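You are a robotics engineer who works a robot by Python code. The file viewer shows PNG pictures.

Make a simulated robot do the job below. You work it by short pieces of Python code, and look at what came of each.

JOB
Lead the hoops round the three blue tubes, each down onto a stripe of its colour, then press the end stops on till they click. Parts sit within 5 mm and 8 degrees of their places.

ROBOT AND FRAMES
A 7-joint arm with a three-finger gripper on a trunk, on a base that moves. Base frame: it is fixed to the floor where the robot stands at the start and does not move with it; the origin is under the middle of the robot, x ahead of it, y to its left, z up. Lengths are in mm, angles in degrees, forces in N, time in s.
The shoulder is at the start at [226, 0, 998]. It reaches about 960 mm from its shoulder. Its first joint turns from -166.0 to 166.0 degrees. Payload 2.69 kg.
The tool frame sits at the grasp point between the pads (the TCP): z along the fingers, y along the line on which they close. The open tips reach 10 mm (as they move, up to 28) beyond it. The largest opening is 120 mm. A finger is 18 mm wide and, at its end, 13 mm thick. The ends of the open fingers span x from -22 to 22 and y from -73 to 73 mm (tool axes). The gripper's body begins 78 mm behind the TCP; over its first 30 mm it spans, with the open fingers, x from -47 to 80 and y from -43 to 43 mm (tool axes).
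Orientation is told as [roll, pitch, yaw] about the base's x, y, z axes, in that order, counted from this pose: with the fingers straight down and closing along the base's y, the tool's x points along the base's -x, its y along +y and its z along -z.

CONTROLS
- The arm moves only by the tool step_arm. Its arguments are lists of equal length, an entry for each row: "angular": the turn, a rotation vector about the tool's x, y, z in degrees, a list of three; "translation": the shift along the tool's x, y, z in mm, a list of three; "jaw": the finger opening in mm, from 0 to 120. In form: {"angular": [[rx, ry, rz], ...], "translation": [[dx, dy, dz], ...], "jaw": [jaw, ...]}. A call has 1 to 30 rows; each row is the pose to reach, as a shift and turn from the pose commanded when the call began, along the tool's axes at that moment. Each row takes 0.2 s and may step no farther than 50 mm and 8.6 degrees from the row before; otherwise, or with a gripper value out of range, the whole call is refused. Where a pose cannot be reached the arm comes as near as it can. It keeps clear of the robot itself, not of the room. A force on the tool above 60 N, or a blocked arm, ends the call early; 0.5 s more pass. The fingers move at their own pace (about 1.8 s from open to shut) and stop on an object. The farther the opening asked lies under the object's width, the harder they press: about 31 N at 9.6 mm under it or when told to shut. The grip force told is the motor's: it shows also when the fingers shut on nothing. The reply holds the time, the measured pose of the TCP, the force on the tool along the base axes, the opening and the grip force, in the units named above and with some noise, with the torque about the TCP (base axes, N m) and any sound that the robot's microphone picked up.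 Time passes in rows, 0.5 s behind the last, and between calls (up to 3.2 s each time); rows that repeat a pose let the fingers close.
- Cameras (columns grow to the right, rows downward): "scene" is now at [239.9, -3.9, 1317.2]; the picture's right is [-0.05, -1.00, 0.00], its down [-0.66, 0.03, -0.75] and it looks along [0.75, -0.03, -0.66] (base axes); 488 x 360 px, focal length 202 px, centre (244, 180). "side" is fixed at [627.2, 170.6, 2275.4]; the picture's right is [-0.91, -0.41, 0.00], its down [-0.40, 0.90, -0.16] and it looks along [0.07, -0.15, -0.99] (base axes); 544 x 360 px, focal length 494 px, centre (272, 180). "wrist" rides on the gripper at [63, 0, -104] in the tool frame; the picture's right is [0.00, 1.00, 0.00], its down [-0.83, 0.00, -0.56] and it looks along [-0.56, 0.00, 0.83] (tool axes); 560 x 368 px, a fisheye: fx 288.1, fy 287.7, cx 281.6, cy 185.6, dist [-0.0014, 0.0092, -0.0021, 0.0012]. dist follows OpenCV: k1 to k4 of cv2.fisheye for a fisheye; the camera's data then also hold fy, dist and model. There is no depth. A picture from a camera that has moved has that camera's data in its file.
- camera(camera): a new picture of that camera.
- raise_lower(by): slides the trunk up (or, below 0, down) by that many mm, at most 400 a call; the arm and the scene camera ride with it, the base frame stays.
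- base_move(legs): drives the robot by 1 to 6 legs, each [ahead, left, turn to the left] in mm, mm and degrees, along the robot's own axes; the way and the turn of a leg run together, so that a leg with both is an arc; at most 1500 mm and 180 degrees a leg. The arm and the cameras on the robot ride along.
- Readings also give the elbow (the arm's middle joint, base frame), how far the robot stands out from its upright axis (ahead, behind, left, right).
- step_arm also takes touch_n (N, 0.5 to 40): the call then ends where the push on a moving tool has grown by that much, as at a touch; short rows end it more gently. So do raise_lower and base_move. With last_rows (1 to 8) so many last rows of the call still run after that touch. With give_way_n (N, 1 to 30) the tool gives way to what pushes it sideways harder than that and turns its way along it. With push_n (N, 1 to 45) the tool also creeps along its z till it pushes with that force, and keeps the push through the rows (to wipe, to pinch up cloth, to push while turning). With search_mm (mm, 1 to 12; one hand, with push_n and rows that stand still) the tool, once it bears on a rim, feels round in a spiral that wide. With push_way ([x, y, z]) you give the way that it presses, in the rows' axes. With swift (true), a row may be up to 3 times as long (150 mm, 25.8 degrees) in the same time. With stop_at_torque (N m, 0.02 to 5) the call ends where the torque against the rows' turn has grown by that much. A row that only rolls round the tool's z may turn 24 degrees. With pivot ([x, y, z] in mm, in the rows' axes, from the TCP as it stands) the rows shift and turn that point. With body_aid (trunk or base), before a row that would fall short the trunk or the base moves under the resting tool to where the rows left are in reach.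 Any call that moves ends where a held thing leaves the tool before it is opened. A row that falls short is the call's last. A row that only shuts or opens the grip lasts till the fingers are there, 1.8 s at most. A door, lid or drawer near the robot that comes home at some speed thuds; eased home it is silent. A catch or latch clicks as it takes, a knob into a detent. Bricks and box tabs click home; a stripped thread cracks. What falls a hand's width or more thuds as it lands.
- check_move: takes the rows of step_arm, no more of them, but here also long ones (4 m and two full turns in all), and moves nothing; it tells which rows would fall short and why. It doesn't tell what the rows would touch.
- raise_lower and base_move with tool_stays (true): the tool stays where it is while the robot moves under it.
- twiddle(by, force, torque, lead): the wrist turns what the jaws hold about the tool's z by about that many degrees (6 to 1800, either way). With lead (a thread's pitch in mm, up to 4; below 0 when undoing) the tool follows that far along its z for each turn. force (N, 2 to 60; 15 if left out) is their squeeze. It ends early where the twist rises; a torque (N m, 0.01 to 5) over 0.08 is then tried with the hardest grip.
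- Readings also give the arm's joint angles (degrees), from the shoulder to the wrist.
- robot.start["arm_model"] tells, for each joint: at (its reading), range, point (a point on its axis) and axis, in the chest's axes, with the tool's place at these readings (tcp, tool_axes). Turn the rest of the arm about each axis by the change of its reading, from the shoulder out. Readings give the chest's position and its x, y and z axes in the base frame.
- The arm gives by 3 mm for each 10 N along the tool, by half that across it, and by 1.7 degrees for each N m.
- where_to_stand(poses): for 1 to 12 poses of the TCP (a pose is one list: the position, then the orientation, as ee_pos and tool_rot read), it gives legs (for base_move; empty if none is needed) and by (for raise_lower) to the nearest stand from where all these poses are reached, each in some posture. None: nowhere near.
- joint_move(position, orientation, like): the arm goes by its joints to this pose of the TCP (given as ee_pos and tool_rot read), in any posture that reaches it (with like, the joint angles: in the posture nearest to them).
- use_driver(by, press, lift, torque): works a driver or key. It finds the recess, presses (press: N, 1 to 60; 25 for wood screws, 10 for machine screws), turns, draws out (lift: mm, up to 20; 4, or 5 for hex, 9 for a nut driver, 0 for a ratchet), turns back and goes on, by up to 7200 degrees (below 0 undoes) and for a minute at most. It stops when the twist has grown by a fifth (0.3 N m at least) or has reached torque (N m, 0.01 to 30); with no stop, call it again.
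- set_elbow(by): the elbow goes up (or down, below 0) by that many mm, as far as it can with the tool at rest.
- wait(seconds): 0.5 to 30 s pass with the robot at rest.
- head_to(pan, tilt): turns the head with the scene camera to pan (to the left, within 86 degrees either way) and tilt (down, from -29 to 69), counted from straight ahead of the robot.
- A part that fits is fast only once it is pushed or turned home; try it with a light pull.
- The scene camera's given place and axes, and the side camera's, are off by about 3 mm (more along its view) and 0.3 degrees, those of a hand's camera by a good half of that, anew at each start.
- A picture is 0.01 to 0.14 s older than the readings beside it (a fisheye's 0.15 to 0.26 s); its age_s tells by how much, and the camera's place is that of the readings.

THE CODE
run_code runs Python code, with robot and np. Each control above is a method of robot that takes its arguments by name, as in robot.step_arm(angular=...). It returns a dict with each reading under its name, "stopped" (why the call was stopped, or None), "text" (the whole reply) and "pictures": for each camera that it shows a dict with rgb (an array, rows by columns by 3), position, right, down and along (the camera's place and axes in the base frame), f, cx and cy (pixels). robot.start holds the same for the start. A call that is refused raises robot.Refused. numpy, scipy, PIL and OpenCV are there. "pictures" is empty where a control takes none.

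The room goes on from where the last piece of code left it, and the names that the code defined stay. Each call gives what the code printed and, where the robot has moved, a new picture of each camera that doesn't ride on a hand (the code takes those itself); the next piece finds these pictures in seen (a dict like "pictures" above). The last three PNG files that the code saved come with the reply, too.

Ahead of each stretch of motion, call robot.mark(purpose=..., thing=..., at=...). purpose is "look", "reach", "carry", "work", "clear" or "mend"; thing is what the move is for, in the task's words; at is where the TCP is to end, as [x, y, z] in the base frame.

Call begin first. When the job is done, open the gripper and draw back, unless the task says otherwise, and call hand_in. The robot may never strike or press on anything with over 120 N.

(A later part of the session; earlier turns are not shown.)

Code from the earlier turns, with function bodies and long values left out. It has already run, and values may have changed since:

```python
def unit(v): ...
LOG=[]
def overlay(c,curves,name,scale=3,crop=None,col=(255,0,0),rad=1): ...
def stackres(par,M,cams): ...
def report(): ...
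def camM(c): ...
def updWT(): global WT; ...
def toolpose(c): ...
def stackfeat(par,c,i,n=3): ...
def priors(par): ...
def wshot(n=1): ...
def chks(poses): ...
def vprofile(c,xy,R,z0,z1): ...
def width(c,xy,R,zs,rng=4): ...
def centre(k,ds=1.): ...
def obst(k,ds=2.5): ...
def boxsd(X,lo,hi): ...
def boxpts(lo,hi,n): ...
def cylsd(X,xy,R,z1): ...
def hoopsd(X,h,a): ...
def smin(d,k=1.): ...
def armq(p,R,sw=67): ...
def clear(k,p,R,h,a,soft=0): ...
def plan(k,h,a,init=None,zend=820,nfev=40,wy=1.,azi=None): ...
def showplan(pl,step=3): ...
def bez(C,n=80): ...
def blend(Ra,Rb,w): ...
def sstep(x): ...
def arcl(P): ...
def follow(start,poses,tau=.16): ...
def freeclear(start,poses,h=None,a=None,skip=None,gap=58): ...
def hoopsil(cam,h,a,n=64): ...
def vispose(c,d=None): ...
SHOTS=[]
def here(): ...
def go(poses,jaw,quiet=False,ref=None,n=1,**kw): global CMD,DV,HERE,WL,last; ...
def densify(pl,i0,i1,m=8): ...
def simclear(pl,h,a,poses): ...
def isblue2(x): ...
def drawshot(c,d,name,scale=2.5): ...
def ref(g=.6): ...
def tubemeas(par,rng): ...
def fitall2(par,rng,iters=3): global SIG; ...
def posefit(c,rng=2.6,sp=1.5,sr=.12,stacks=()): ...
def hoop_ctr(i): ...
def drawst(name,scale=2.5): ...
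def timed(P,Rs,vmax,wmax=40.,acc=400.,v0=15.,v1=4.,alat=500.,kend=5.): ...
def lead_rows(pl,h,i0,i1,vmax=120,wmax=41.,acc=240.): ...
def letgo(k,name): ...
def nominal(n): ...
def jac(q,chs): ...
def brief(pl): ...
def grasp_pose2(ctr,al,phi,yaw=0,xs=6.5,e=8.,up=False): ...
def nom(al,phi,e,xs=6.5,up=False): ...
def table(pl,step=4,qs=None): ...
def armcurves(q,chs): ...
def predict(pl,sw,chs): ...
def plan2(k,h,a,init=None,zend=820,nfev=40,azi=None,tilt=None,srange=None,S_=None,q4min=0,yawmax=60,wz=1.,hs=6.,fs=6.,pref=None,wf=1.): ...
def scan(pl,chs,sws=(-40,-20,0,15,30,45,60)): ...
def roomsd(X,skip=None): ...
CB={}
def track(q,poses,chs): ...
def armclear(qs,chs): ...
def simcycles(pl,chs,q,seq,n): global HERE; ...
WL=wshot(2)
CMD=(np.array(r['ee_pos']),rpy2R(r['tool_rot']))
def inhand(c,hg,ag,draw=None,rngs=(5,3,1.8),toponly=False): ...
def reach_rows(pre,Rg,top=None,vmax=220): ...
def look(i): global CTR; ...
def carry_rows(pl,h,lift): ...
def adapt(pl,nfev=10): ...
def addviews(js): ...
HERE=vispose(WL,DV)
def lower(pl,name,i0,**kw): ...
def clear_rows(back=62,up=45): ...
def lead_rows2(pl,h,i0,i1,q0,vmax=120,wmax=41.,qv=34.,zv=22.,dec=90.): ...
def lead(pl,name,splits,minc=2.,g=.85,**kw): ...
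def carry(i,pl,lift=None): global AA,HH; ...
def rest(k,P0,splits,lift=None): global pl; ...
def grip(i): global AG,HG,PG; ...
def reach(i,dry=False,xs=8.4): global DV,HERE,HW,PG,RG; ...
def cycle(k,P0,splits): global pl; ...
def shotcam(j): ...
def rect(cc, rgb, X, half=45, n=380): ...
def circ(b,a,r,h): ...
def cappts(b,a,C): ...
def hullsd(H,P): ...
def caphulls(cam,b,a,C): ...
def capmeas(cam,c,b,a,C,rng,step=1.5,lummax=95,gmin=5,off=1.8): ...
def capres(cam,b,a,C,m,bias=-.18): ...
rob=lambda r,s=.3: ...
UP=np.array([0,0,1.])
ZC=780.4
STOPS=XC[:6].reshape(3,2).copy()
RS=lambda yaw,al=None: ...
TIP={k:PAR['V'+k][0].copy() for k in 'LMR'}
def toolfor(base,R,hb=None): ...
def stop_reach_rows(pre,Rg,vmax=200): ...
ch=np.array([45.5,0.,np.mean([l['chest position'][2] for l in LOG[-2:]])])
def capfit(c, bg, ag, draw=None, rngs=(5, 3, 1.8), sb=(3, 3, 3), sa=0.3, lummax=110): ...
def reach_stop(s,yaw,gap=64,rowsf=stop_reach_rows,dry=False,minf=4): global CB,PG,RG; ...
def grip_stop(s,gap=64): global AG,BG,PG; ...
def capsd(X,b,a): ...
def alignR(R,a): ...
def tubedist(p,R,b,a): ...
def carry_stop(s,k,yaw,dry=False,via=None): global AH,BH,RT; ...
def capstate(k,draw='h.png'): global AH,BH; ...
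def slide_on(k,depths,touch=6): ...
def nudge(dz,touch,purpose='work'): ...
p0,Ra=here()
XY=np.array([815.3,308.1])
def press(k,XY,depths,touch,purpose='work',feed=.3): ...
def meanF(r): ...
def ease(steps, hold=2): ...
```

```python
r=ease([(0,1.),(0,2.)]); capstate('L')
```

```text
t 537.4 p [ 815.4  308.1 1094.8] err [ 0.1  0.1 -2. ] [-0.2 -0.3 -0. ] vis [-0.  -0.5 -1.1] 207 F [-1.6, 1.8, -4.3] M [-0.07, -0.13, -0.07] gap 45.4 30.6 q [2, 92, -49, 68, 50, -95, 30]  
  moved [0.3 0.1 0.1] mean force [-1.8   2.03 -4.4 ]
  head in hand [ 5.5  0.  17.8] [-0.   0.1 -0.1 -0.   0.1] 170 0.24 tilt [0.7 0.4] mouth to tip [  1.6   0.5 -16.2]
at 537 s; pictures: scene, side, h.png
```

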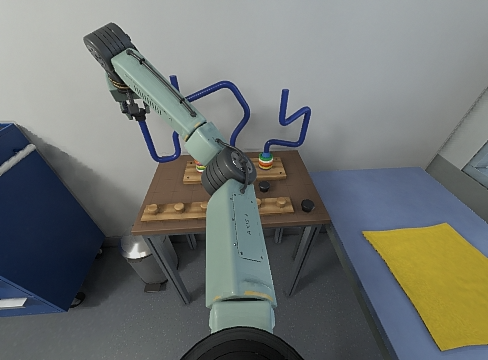

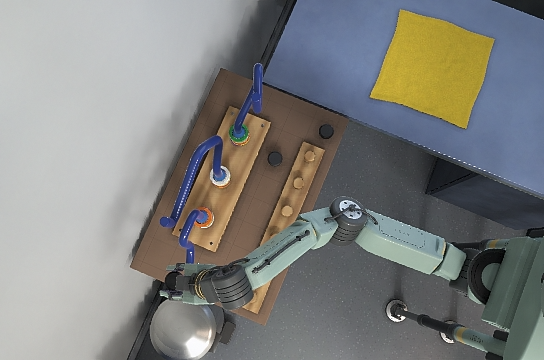

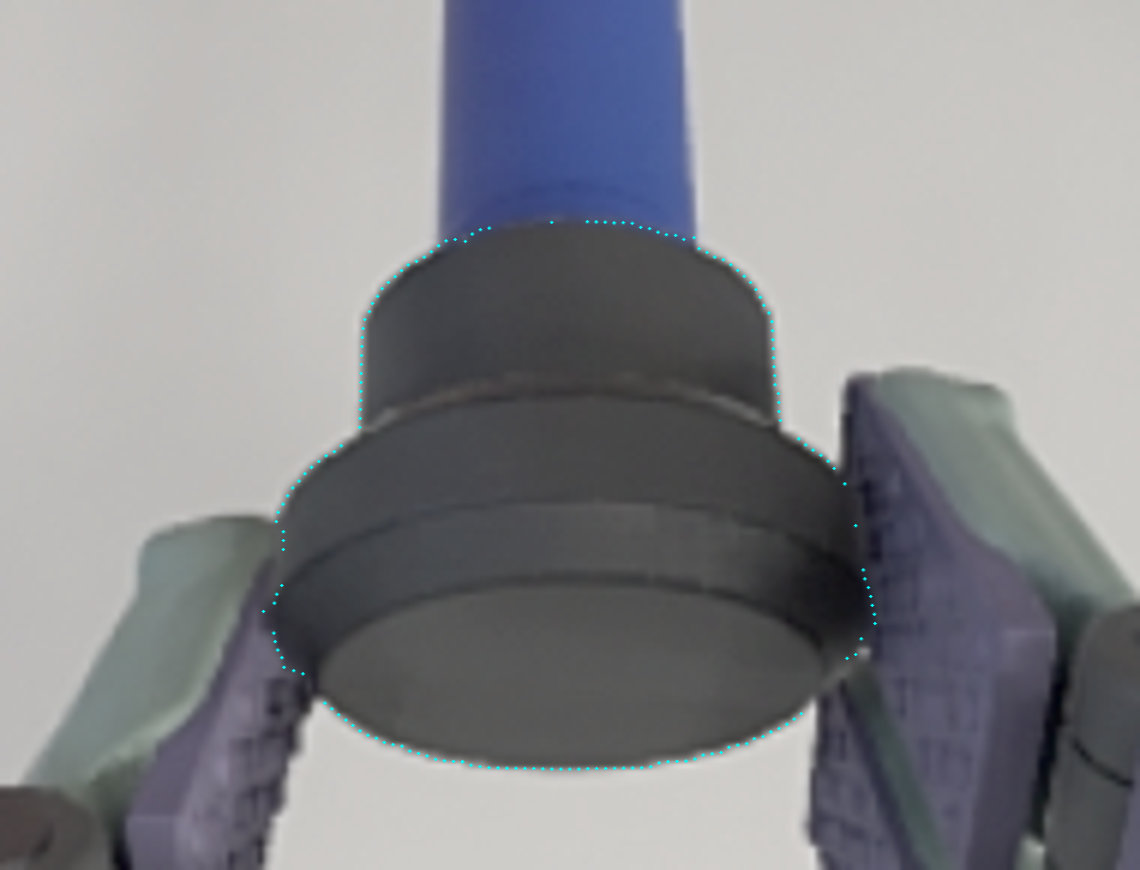

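```python
def let_stop(k,gap=64,back=48,side=0):
    pc,Rc=CMD; p0=HERE[0].copy(); zt=Rc[:,2]; zh=unit(zt*[1,1,0]); p1=p0-zh*back+UP*14+np.cross(UP,zh)*side
    C=bez([p0,p0-zh*back*.45+UP*9,p0-zh*back*.8+UP*14,p1],30); ps=[(p0,Rc)]+timed(C,np.tile(Rc,(30,1,1)),160,acc=500,v0=30,v1=40,kend=10)[0]
    fc=freeclear(here(),ps,gap=gap); tx=chks(ps); assert fc['hand_tube']>8 and 'every' in tx,(fc,tx)
    robot.mark(purpose='clear',thing='end stop',at=p1.round().tolist())
    r=go(ps,gap,n=3,ref=(pc,Rc)); assert not r['stopped']
    p,R=here(); b,a,x,n_,md=capfit(WL,R.T@(TIP[k]-16*UP-p),R.T@UP,'h.png',sa=2); print('  stop on tube',(p+R@b-TIP[k]).round(1),'tilt',np.degrees(R@a)[:2].round(1),n_,round(md,2))
let_stop('L')
def far_rows(pre,Rg,vmax=260):
    p0,Ra=here(); zt=Rg[:,2]; xm=min(pre[0],735)-25
    C=bez([p0,[xm-15,p0[1]*.9+pre[1]*.1,p0[2]],[xm,p0[1]*.2+pre[1]*.8,(p0[2]+pre[2])/2+20],pre-zt*15+UP*70,pre],80); s=arcl(C)
    return timed(C,blend(Ra,Rg,sstep(s/s[-1]*1.15)),vmax,acc=450,v0=50,v1=3,kend=4)[0]
reach_stop(1,-3,rowsf=far_rows)
```

```text
t 538.8 p [ 771.   288.3 1111.1] err [-0.3 -1.1  2.4] [0.  0.1 0.3] vis [ 0.1  0.1 -1. ] 292 F [-0.2, 0.0, 0.9] M [0.0, 0.01, -0.01] gap 63.7 0.0 q [6, 91, -48, 79, 54, -101, 35]  
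  stop on tube [  1.7   0.5 -16. ] tilt [-0.2  0. ] 145 0.17
16 {'hand_tube': 39.2, 'body_room': 16.2, 'wrist_room': 112.6, 'fing_room': 8.9, 'q4': 116.6, 'q6min': 77.5, 'q6max': 98.4} every row is in reach [ 60.  49. -61. 114.  34. -91.  26.] 66.0
  fingers to stop 9.0
t 542.2 p [ 739.1 -108.4  835.8] err [0.9 0.  2.3] [-0.3 -0.  -0.1] vis [ 0.3  1.8 -0.5] 127 F [-0.1, -0.9, 0.2] M [-0.03, 0.0, 0.0] gap 63.7 0.0 q [66, 62, -73, 114, 44, -84, 37]  
  stop off model [ 1.4 -0.1 -1.3] 192 0.21
at 542 s; pictures: scene, side, h.png, pre.png, w.png
```

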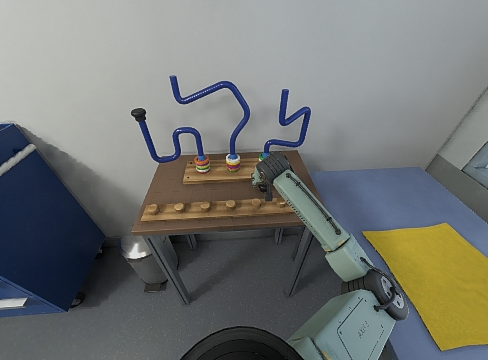

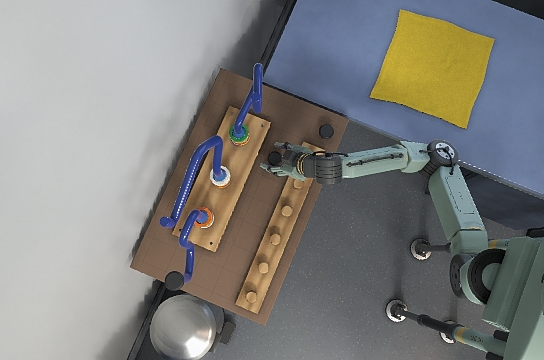

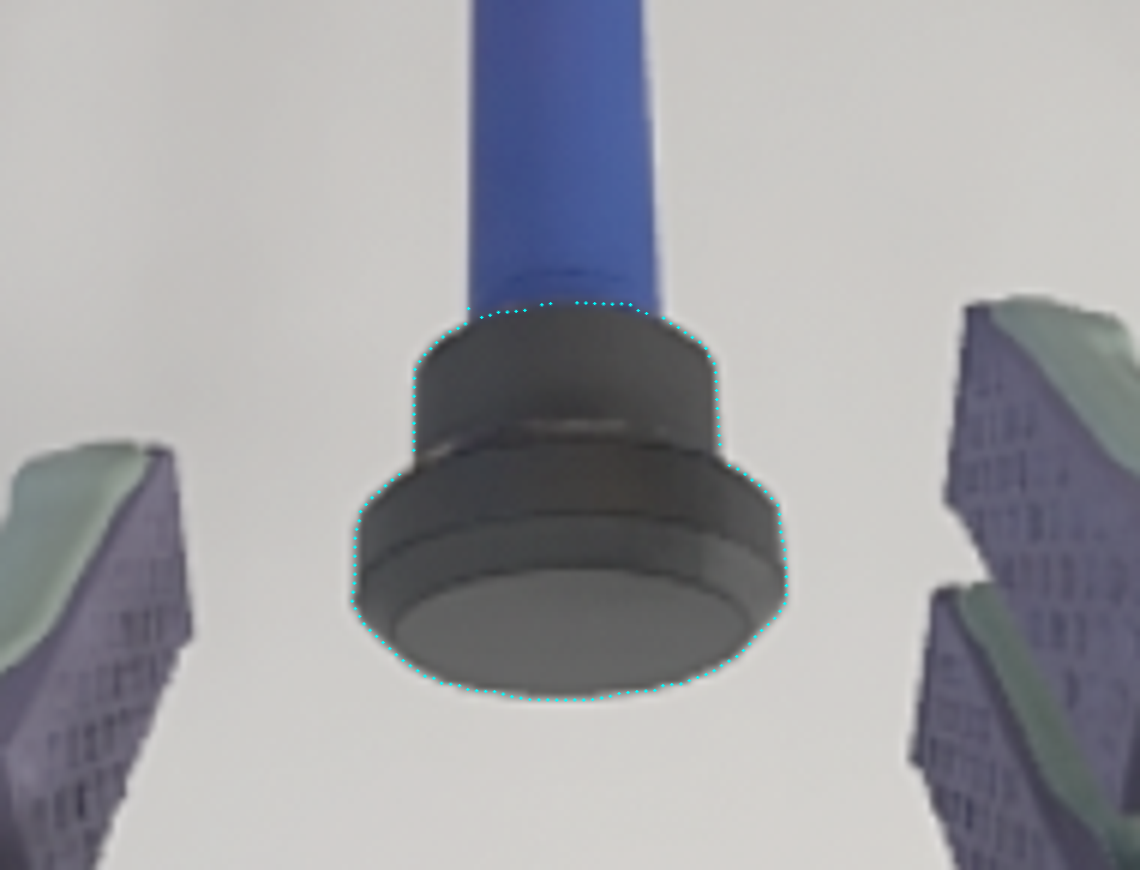

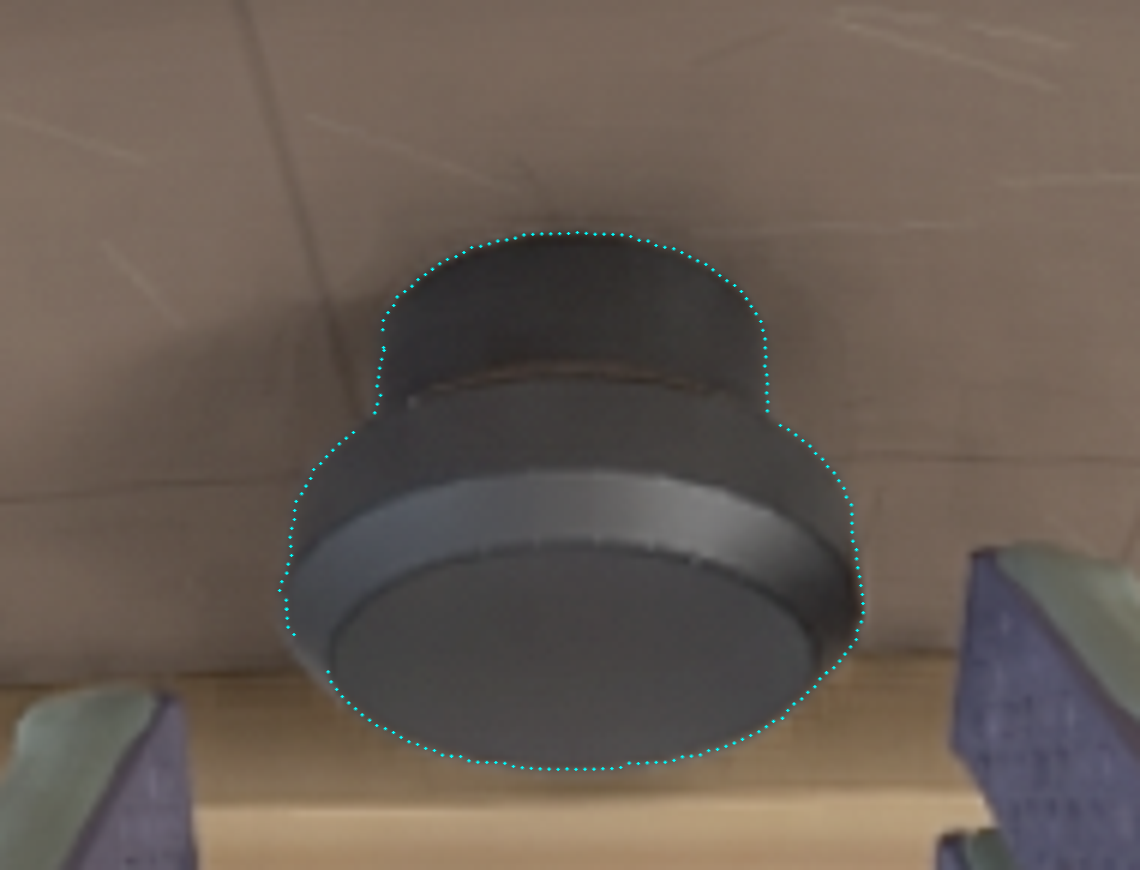

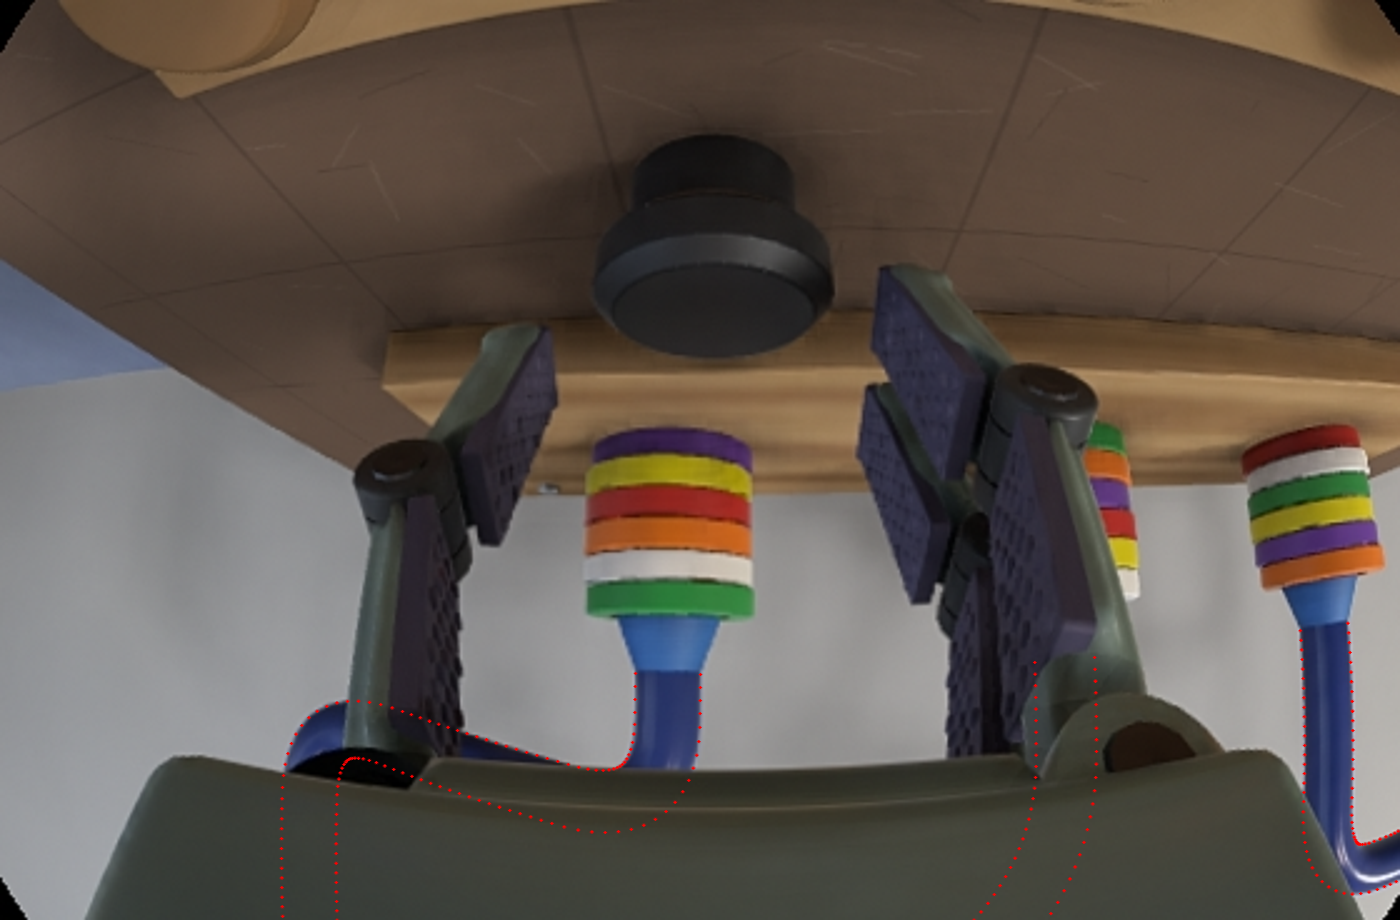

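```python
CAPPED=['L']; _r3=roomsd
def roomsd(X,skip=None):
    d=_r3(X,skip)
    for k in CAPPED: d=np.minimum(d,capsd(X,TIP[k]-16*UP,UP))
    return d
TIP0={k:v.copy() for k,v in TIP.items()}
def aimtip(k,yaw): TIP[k]=TIP0[k]+1.6*np.array([np.cos(np.radians(yaw)),np.sin(np.radians(yaw)),0])
grip_stop(1); aimtip('M',14); carry_stop(1,'M',14)
```

```text
t 544.1 p [ 738.3 -108.9  819.4] err [-0.6 -0.8 -2.4] [ 0.2 -0.1 -0.1] vis [-0.4  0.3  0.3] 85 F [0.8, -0.6, -0.1] M [0.03, -0.03, -0.01] gap 45.1 31.1 q [67, 61, -74, 114, 42, -82, 37]  
  head in hand [ 4.5 -0.  17.8] [-0.2 -0.5  1.3 -0.8  0.2] 159 0.18 tilt [-0.8  0.2]
19 {'hand_tube': 17.0, 'body_room': 13.4, 'wrist_room': 109.3, 'fing_room': 5.6, 'q4': 113.8, 'q6min': 77.0, 'q6max': 97.0} stop to tubes 7.5 23.4 every row is in reach [  3. 113. -58.  35.  64. -89.  17.] 72.0
t 548.1 p [ 876.5  189.7 1219.8] err [ 0.  -0.3  1.2] [-0.   0.3 -0. ] vis [-1.5  1.4 -0.1] 152 F [-0.4, -0.3, -0.1] M [0.01, -0.04, 0.02] gap 45.1 31.4 q [3, 113, -58, 35, 64, -89, 17]  
  head in hand [ 4.8 -0.1 17.4] [ 0.3 -0.1 -0.4  0.  -0.2] 156 0.29 tilt [-0.5 -0.2] mouth to tip [-0.7 -0.4  9.4]
at 548 s; pictures: scene, side, pre.png, h.png, w.png
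```

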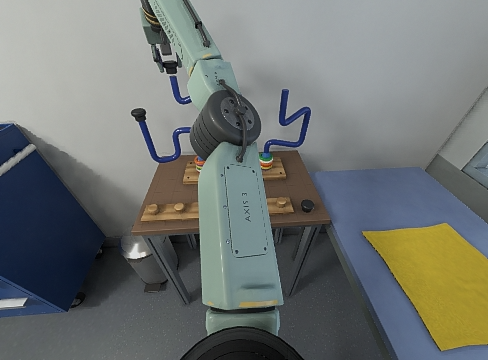

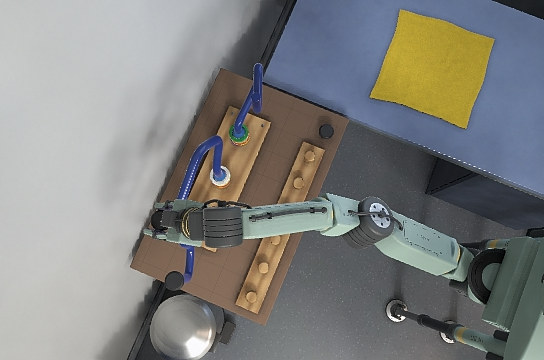

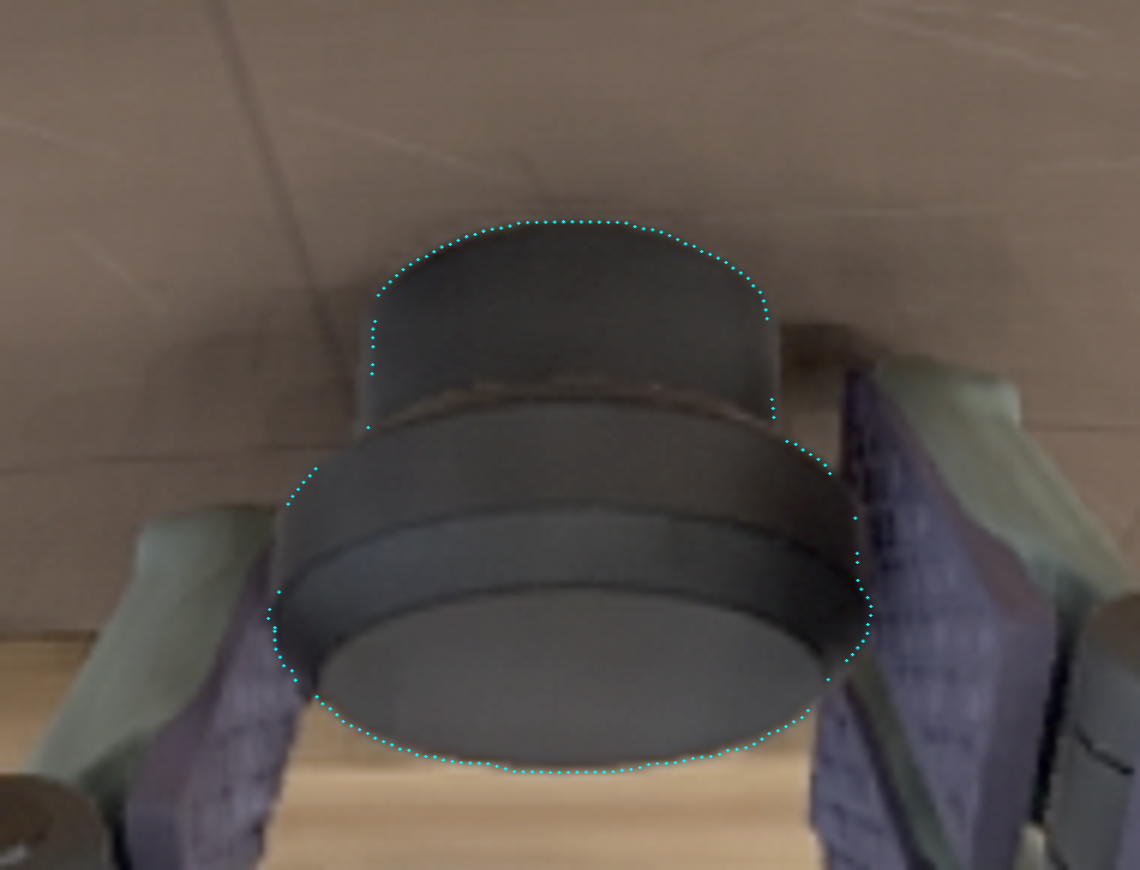

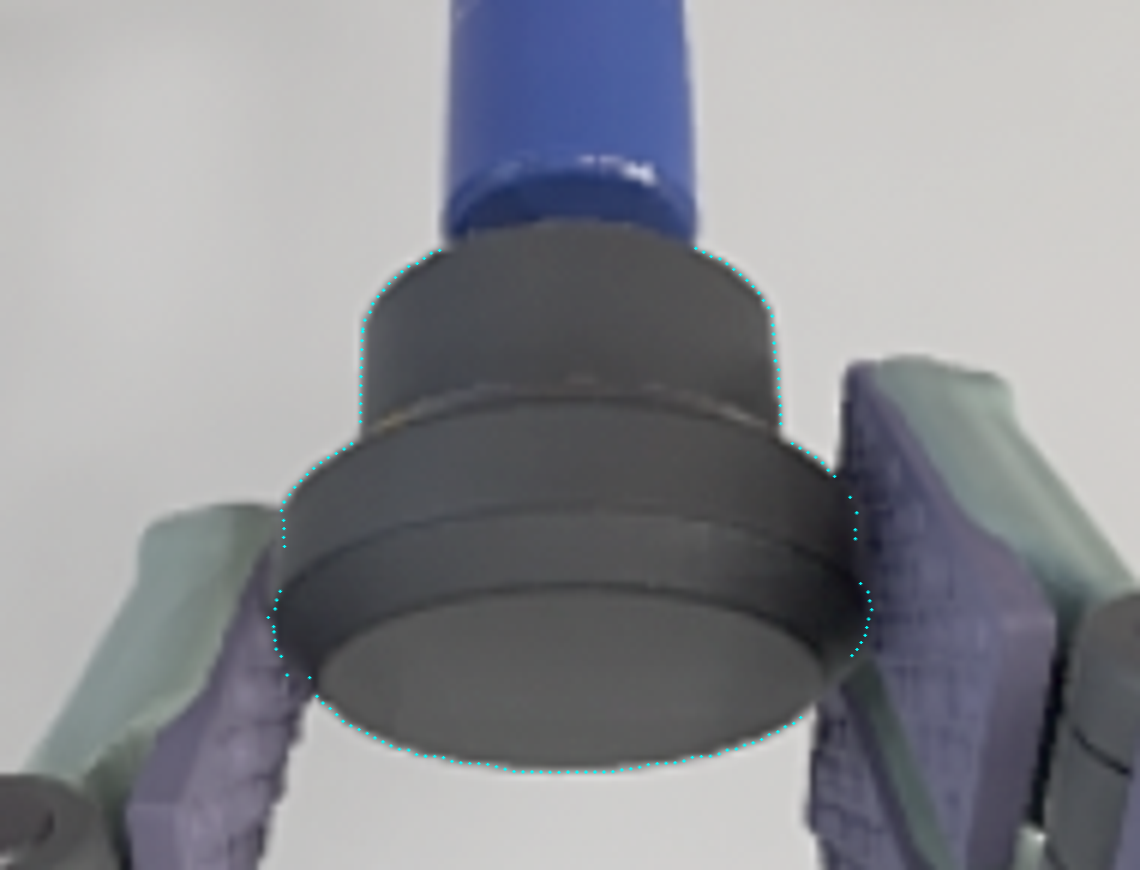

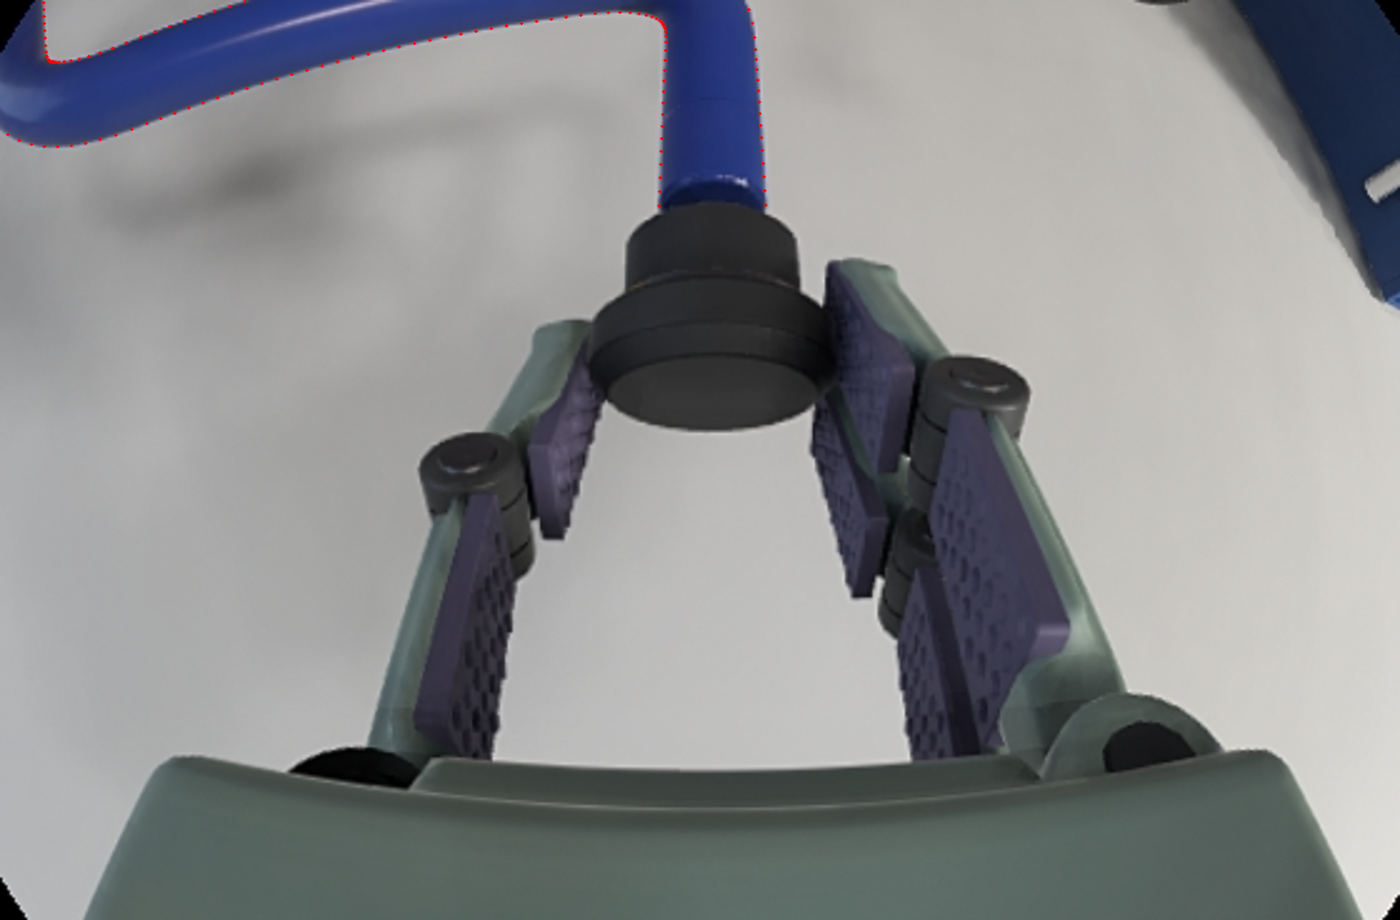

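```python
p0,Ra=here(); XY=(TIP['M']-Ra@BH)[:2]
d=press('M',XY,[-5.5,-2,1,4.5,9,13,16,18.5,20.5,22.5,24.5,26,26,26],20,feed=.22)
```

```text
t 551.2 p [ 877.4  190.3 1193.3] err [-1.7 -0.3  8.9] [ 0.2 -0.9 -0. ] vis [-1.1  1.6  1. ] 137 F [-1.5, -0.5, 2.3] M [-0.01, 0.03, 0.0] gap 45.1 30.8 q [7, 108, -57, 45, 63, -89, 21] STOP: stopped in row 13: the force on the tool changed by as much as was asked; the commanded pose now lies on the row's line, as far along as the tool got ['heard: snap']
['heard: snap']
  head in hand [ 4.4  0.  17.2] [-0.4  0.1 -0.1  2.2  0.3] 170 0.27 tilt [0.7 0.4] mouth to tip [  0.2   0.2 -16.7]
at 551 s; pictures: scene, side, h.png
```

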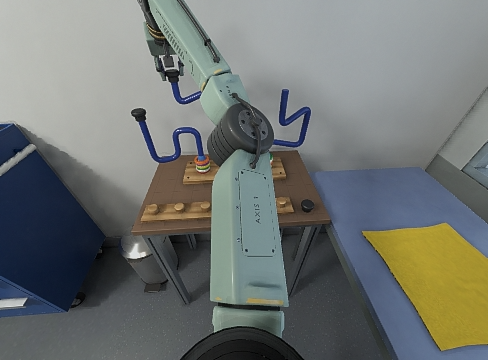

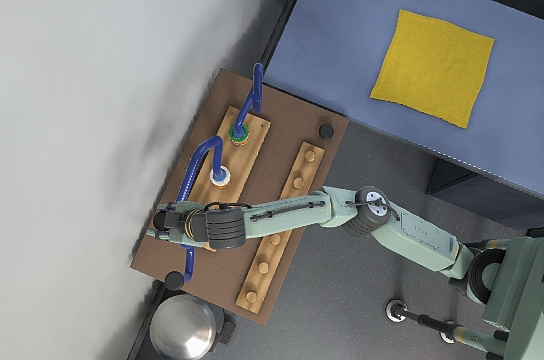

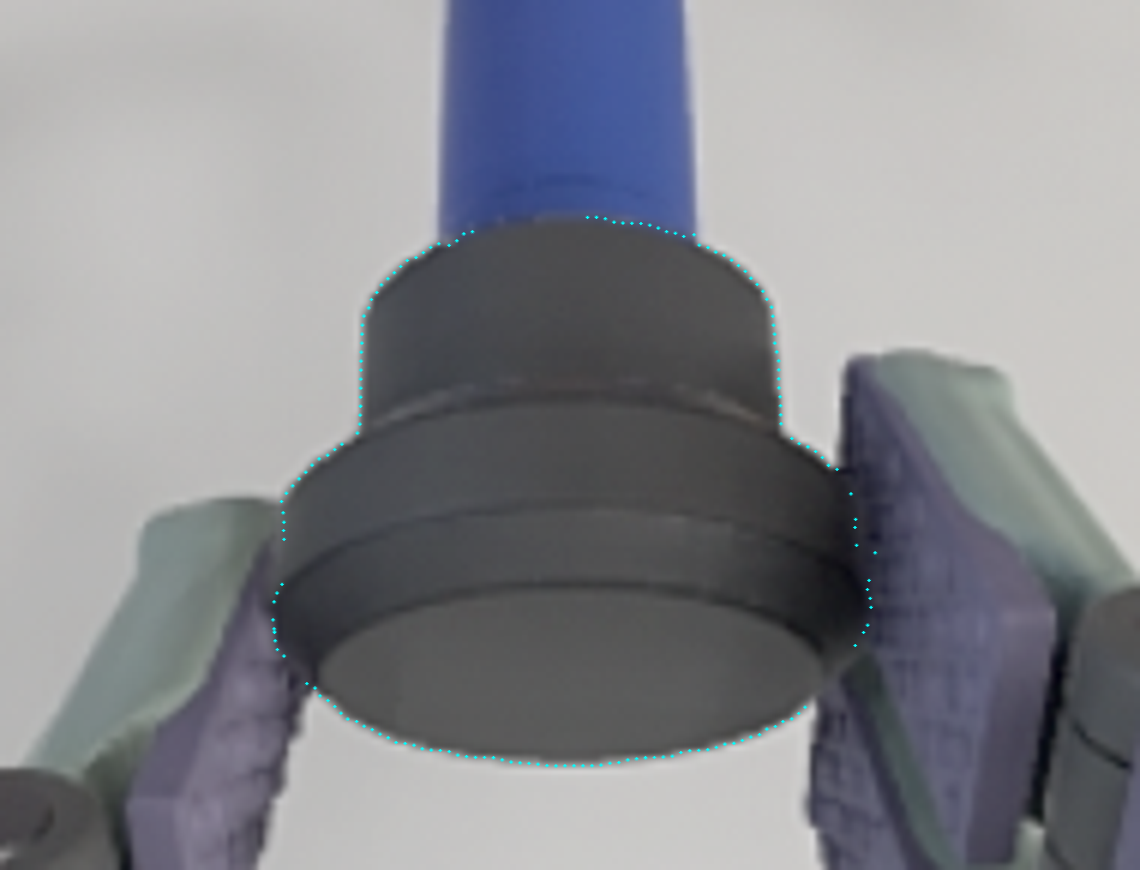

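```python
CMD=(HERE[0].copy(),HERE[1].copy())
r=ease([(0,1.2),(0,2.3)]); capstate('M')
```

```text
t 552.1 p [ 877.3  190.3 1193.3] err [-0.   0.  -2.2] [-0.   0.1 -0. ] vis [-0.2  0.5  0. ] 139 F [-4.1, -2.0, -2.7] M [-0.03, 0.0, -0.01] gap 45.1 30.8 q [7, 109, -57, 45, 63, -89, 21]  
  moved [-0.   0.   0.1] mean force [-5.38 -1.93 -2.62]
  head in hand [ 4.4  0.  17.2] [-0.  -0.   0.   0.1 -0. ] 172 0.23 tilt [0.9 0.4] mouth to tip [  0.1   0.2 -16.6]
at 552 s; pictures: scene, side, h.png
```

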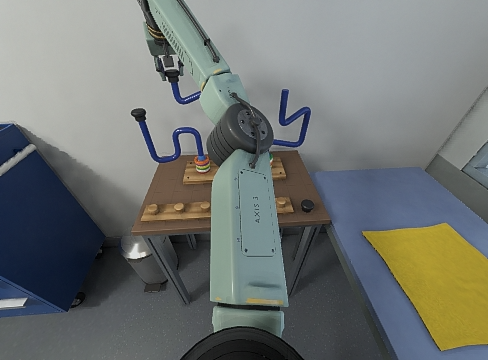

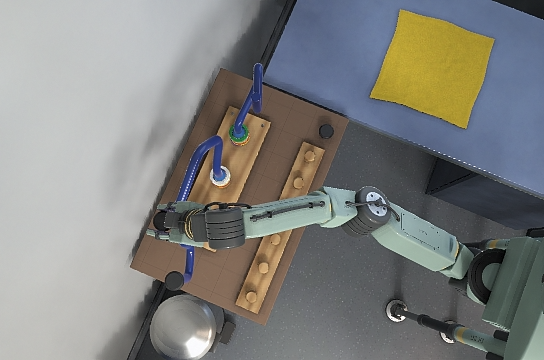

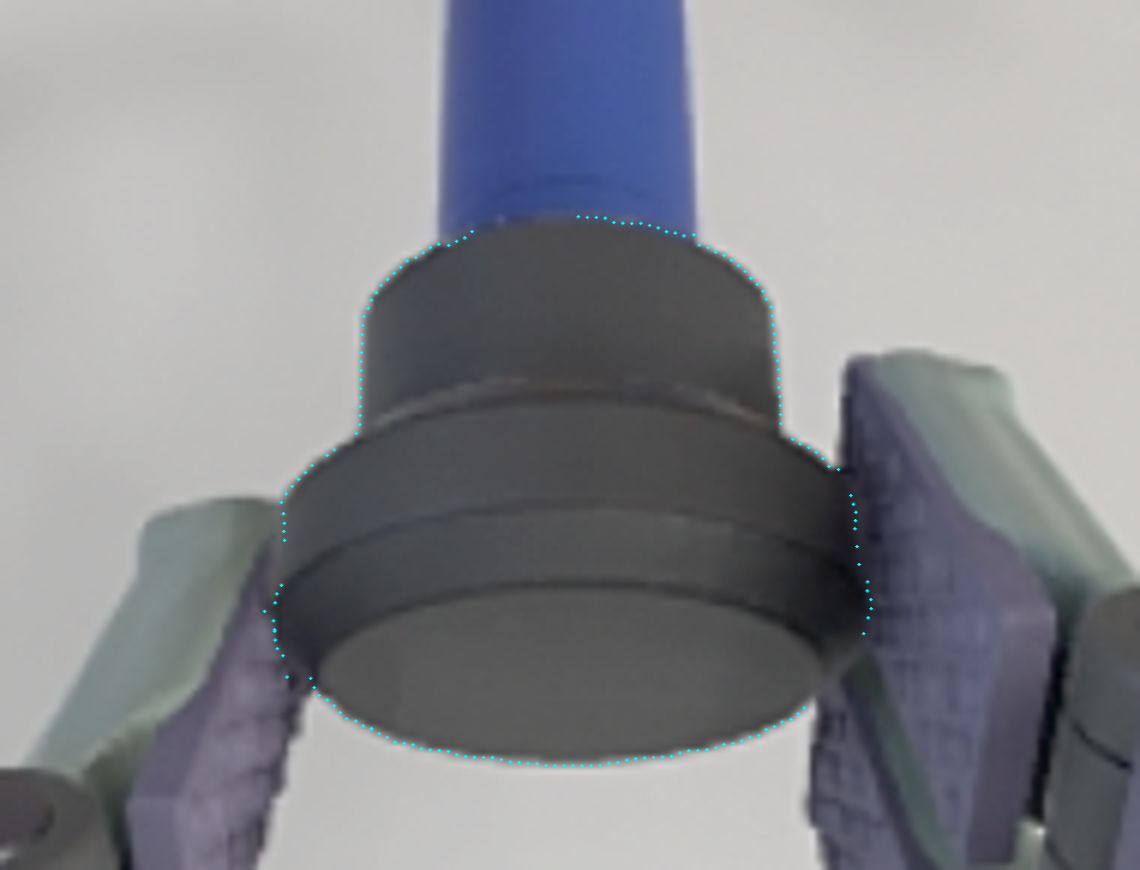

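```python
let_stop('M',gap=60); CAPPED.append('M')
ch[2]=np.mean([l['chest position'][2] for l in LOG[-3:]]); S=ch+[100,0,0]
def far_rows2(pre,Rg,vmax=280):
    p0,Ra=here(); zt=Rg[:,2]
    C=bez([p0,p0+[-90,-50,0],[pre[0]+20,p0[1]*.15+pre[1]*.85,(p0[2]+pre[2])/2+20],pre-zt*10+UP*80,pre],80); s=arcl(C)
    return timed(C,blend(Ra,Rg,sstep(s/s[-1]*1.15)),vmax,acc=450,v0=50,v1=3,kend=4)[0]
for yw in (-8,-15,-22):
    try: reach_stop(2,yw,gap=60,rowsf=far_rows2,dry=True)
    except AssertionError as e: print('no')
# where the peg board ends
c=SHOTS[26]; cc=shotcam(26)
overlay(dict(cc,rgb=c[0]['rgb']),[np.array([[x,y,792] for y in (-205,) for x in range(604,700,4)]),np.array([[x,y,780] for y in (-205,) for x in range(604,700,4)])],'m.png',4,(60,0,330,200))
```

```text
t 553.4 p [ 832.3  178.4 1207.1] err [ 1.5 -0.2 -0.2] [ 0. -0. -0.] vis [0.2 0.6 0.6] 247 F [0.4, -0.2, -0.8] M [-0.02, 0.0, 0.0] gap 59.5 0.1 q [14, 107, -53, 60, 64, -95, 28]  
  stop on tube [ -0.1  -0.  -16.4] tilt [0.1 0.1] 141 0.17
17 {'hand_tube': 35.3, 'body_room': 68.6, 'wrist_room': 156.2, 'fing_room': 3.3, 'q4': 123.7, 'q6min': 73.5, 'q6max': 99.4} every row is in reach [ 89.  48. -67. 123.  45. -89.  18.] 23.0
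  fingers to stop 7.0
no
17 {'hand_tube': 35.3, 'body_room': 64.9, 'wrist_room': 155.3, 'fing_room': 3.7, 'q4': 124.9, 'q6min': 77.5, 'q6max': 100.7} every row is in reach [ 89.  51. -71. 124.  41. -90.  28.] 23.0
  fingers to stop 7.0
no
17 {'hand_tube': 35.3, 'body_room': 60.8, 'wrist_room': 153.9, 'fing_room': 4.6, 'q4': 125.6, 'q6min': 82.1, 'q6max': 103.0} every row is in reach [ 88.  54. -74. 125.  37. -92.  38.] 28.0
  fingers to stop 7.0
at 553 s; pictures: scene, side, h.png, m.png
```

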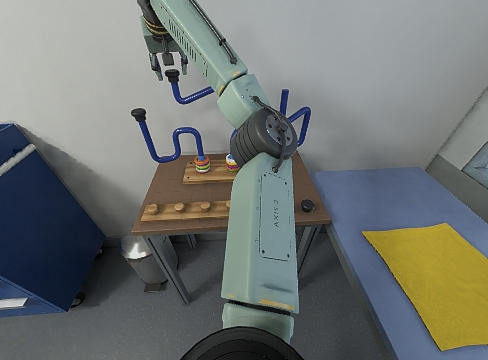

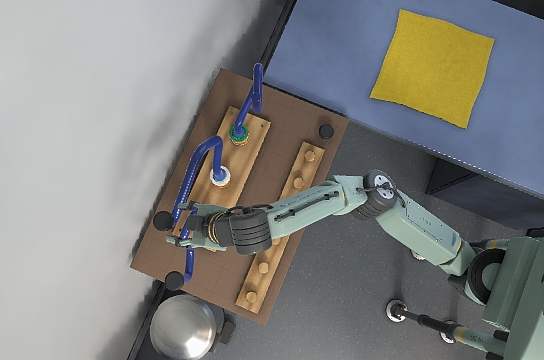

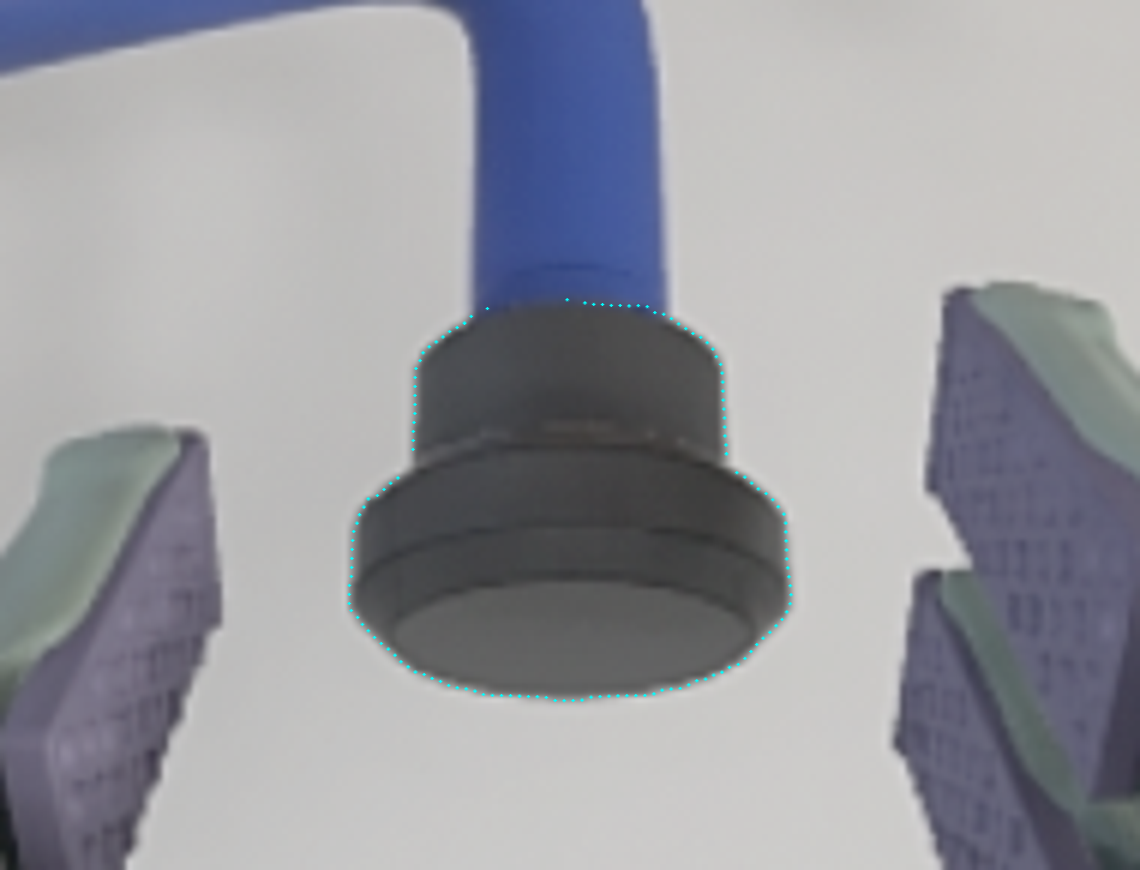

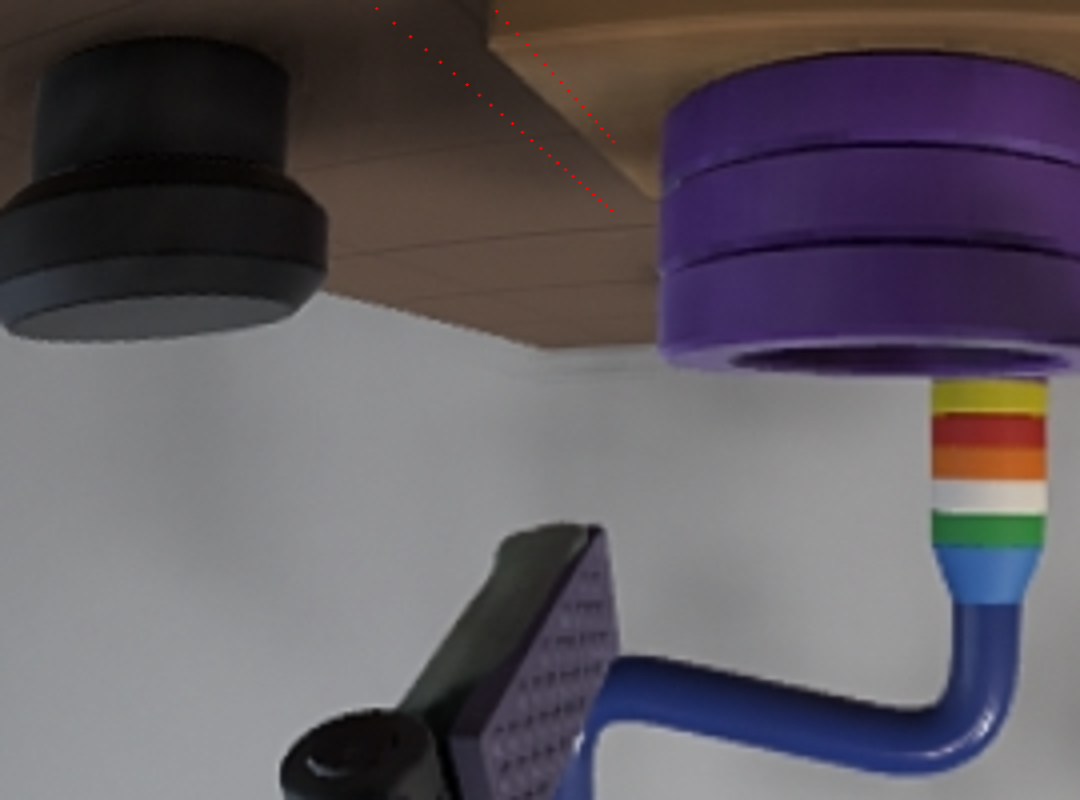

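```python
reach_stop(2,-22,gap=60,rowsf=far_rows2)
assert np.abs(CB-np.r_[STOPS[2],ZC]).max()<3.5
CB=CB+[0,0,.9]
grip_stop(2,gap=60)
```

```text
17 {'hand_tube': 35.3, 'body_room': 60.8, 'wrist_room': 153.9, 'fing_room': 4.6, 'q4': 125.6, 'q6min': 82.1, 'q6max': 103.0} every row is in reach [ 88.  54. -74. 125.  37. -92.  38.] 28.0
  fingers to stop 7.0
Traceback (most recent call last):
  File "code128", line 1, in <module>
    reach_stop(2,-22,gap=60,rowsf=far_rows2)
    ~~~~~~~~~~^^^^^^^^^^^^^^^^^^^^^^^^^^^^^^
  File "code114", line 27, in reach_stop
    r=go(ps,gap,n=3,ref=ref()); assert not r['stopped']
  File "code38", line 9, in go
    r=robot.step_arm(angular=a,translation=t,jaw=j,**kw); last=r; LOG.append({k:v for k,v in r.items() if k!='pictures'})
Refused: row 3 steps farther than a row can; nothing moved
at 553 s; pictures: scene, side
```

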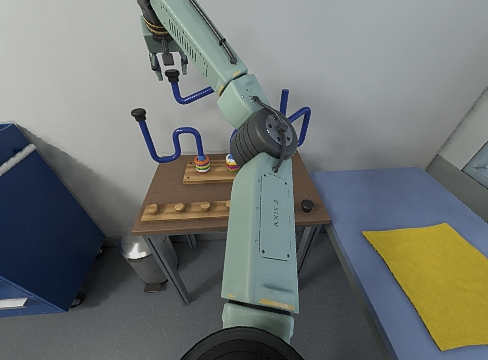

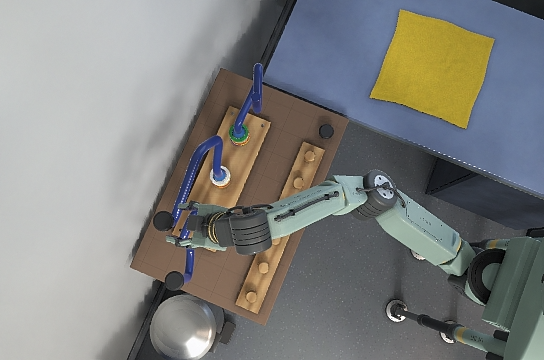

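```python
reach_stop(2,-22,gap=60,rowsf=lambda a,b:far_rows2(a,b,235))
assert np.abs(CB-np.r_[STOPS[2],ZC]).max()<3.5
CB=CB+[0,0,.9]
grip_stop(2,gap=60)
```

```text
19 {'hand_tube': 35.3, 'body_room': 60.7, 'wrist_room': 153.9, 'fing_room': 4.6, 'q4': 125.5, 'q6min': 82.1, 'q6max': 103.0} every row is in reach [ 88.  54. -74. 125.  37. -92.  38.] 28.0
  fingers to stop 7.0
t 557.4 p [ 630.7 -249.2  834.6] err [0.1 0.1 1.1] [ 0.1 -0.1 -0.1] vis [0.8 1.8 0. ] 98 F [-0.2, 0.1, 0.9] M [-0.03, -0.02, -0.01] gap 59.5 0.1 q [90, 66, -80, 125, 45, -84, 48]  
  stop off model [ 0.7  0.1 -0.4] 198 0.21
t 559.3 p [ 632.3 -248.6  821.8] err [ 1.   0.3 -1.3] [-0.2  0.2  0.1] vis [-0.4  2.1 -0.3] 60 F [0.0, -0.2, 0.4] M [-0.04, 0.01, 0.01] gap 44.7 31.4 q [91, 66, -82, 125, 44, -83, 48]  
  head in hand [ 6.7 -0.  18. ] [ 0.3  0.9  1.5 -0.2 -0.1] 169 0.22 tilt [-0.2 -0. ]
at 559 s; pictures: scene, side, w.png, pre.png
```

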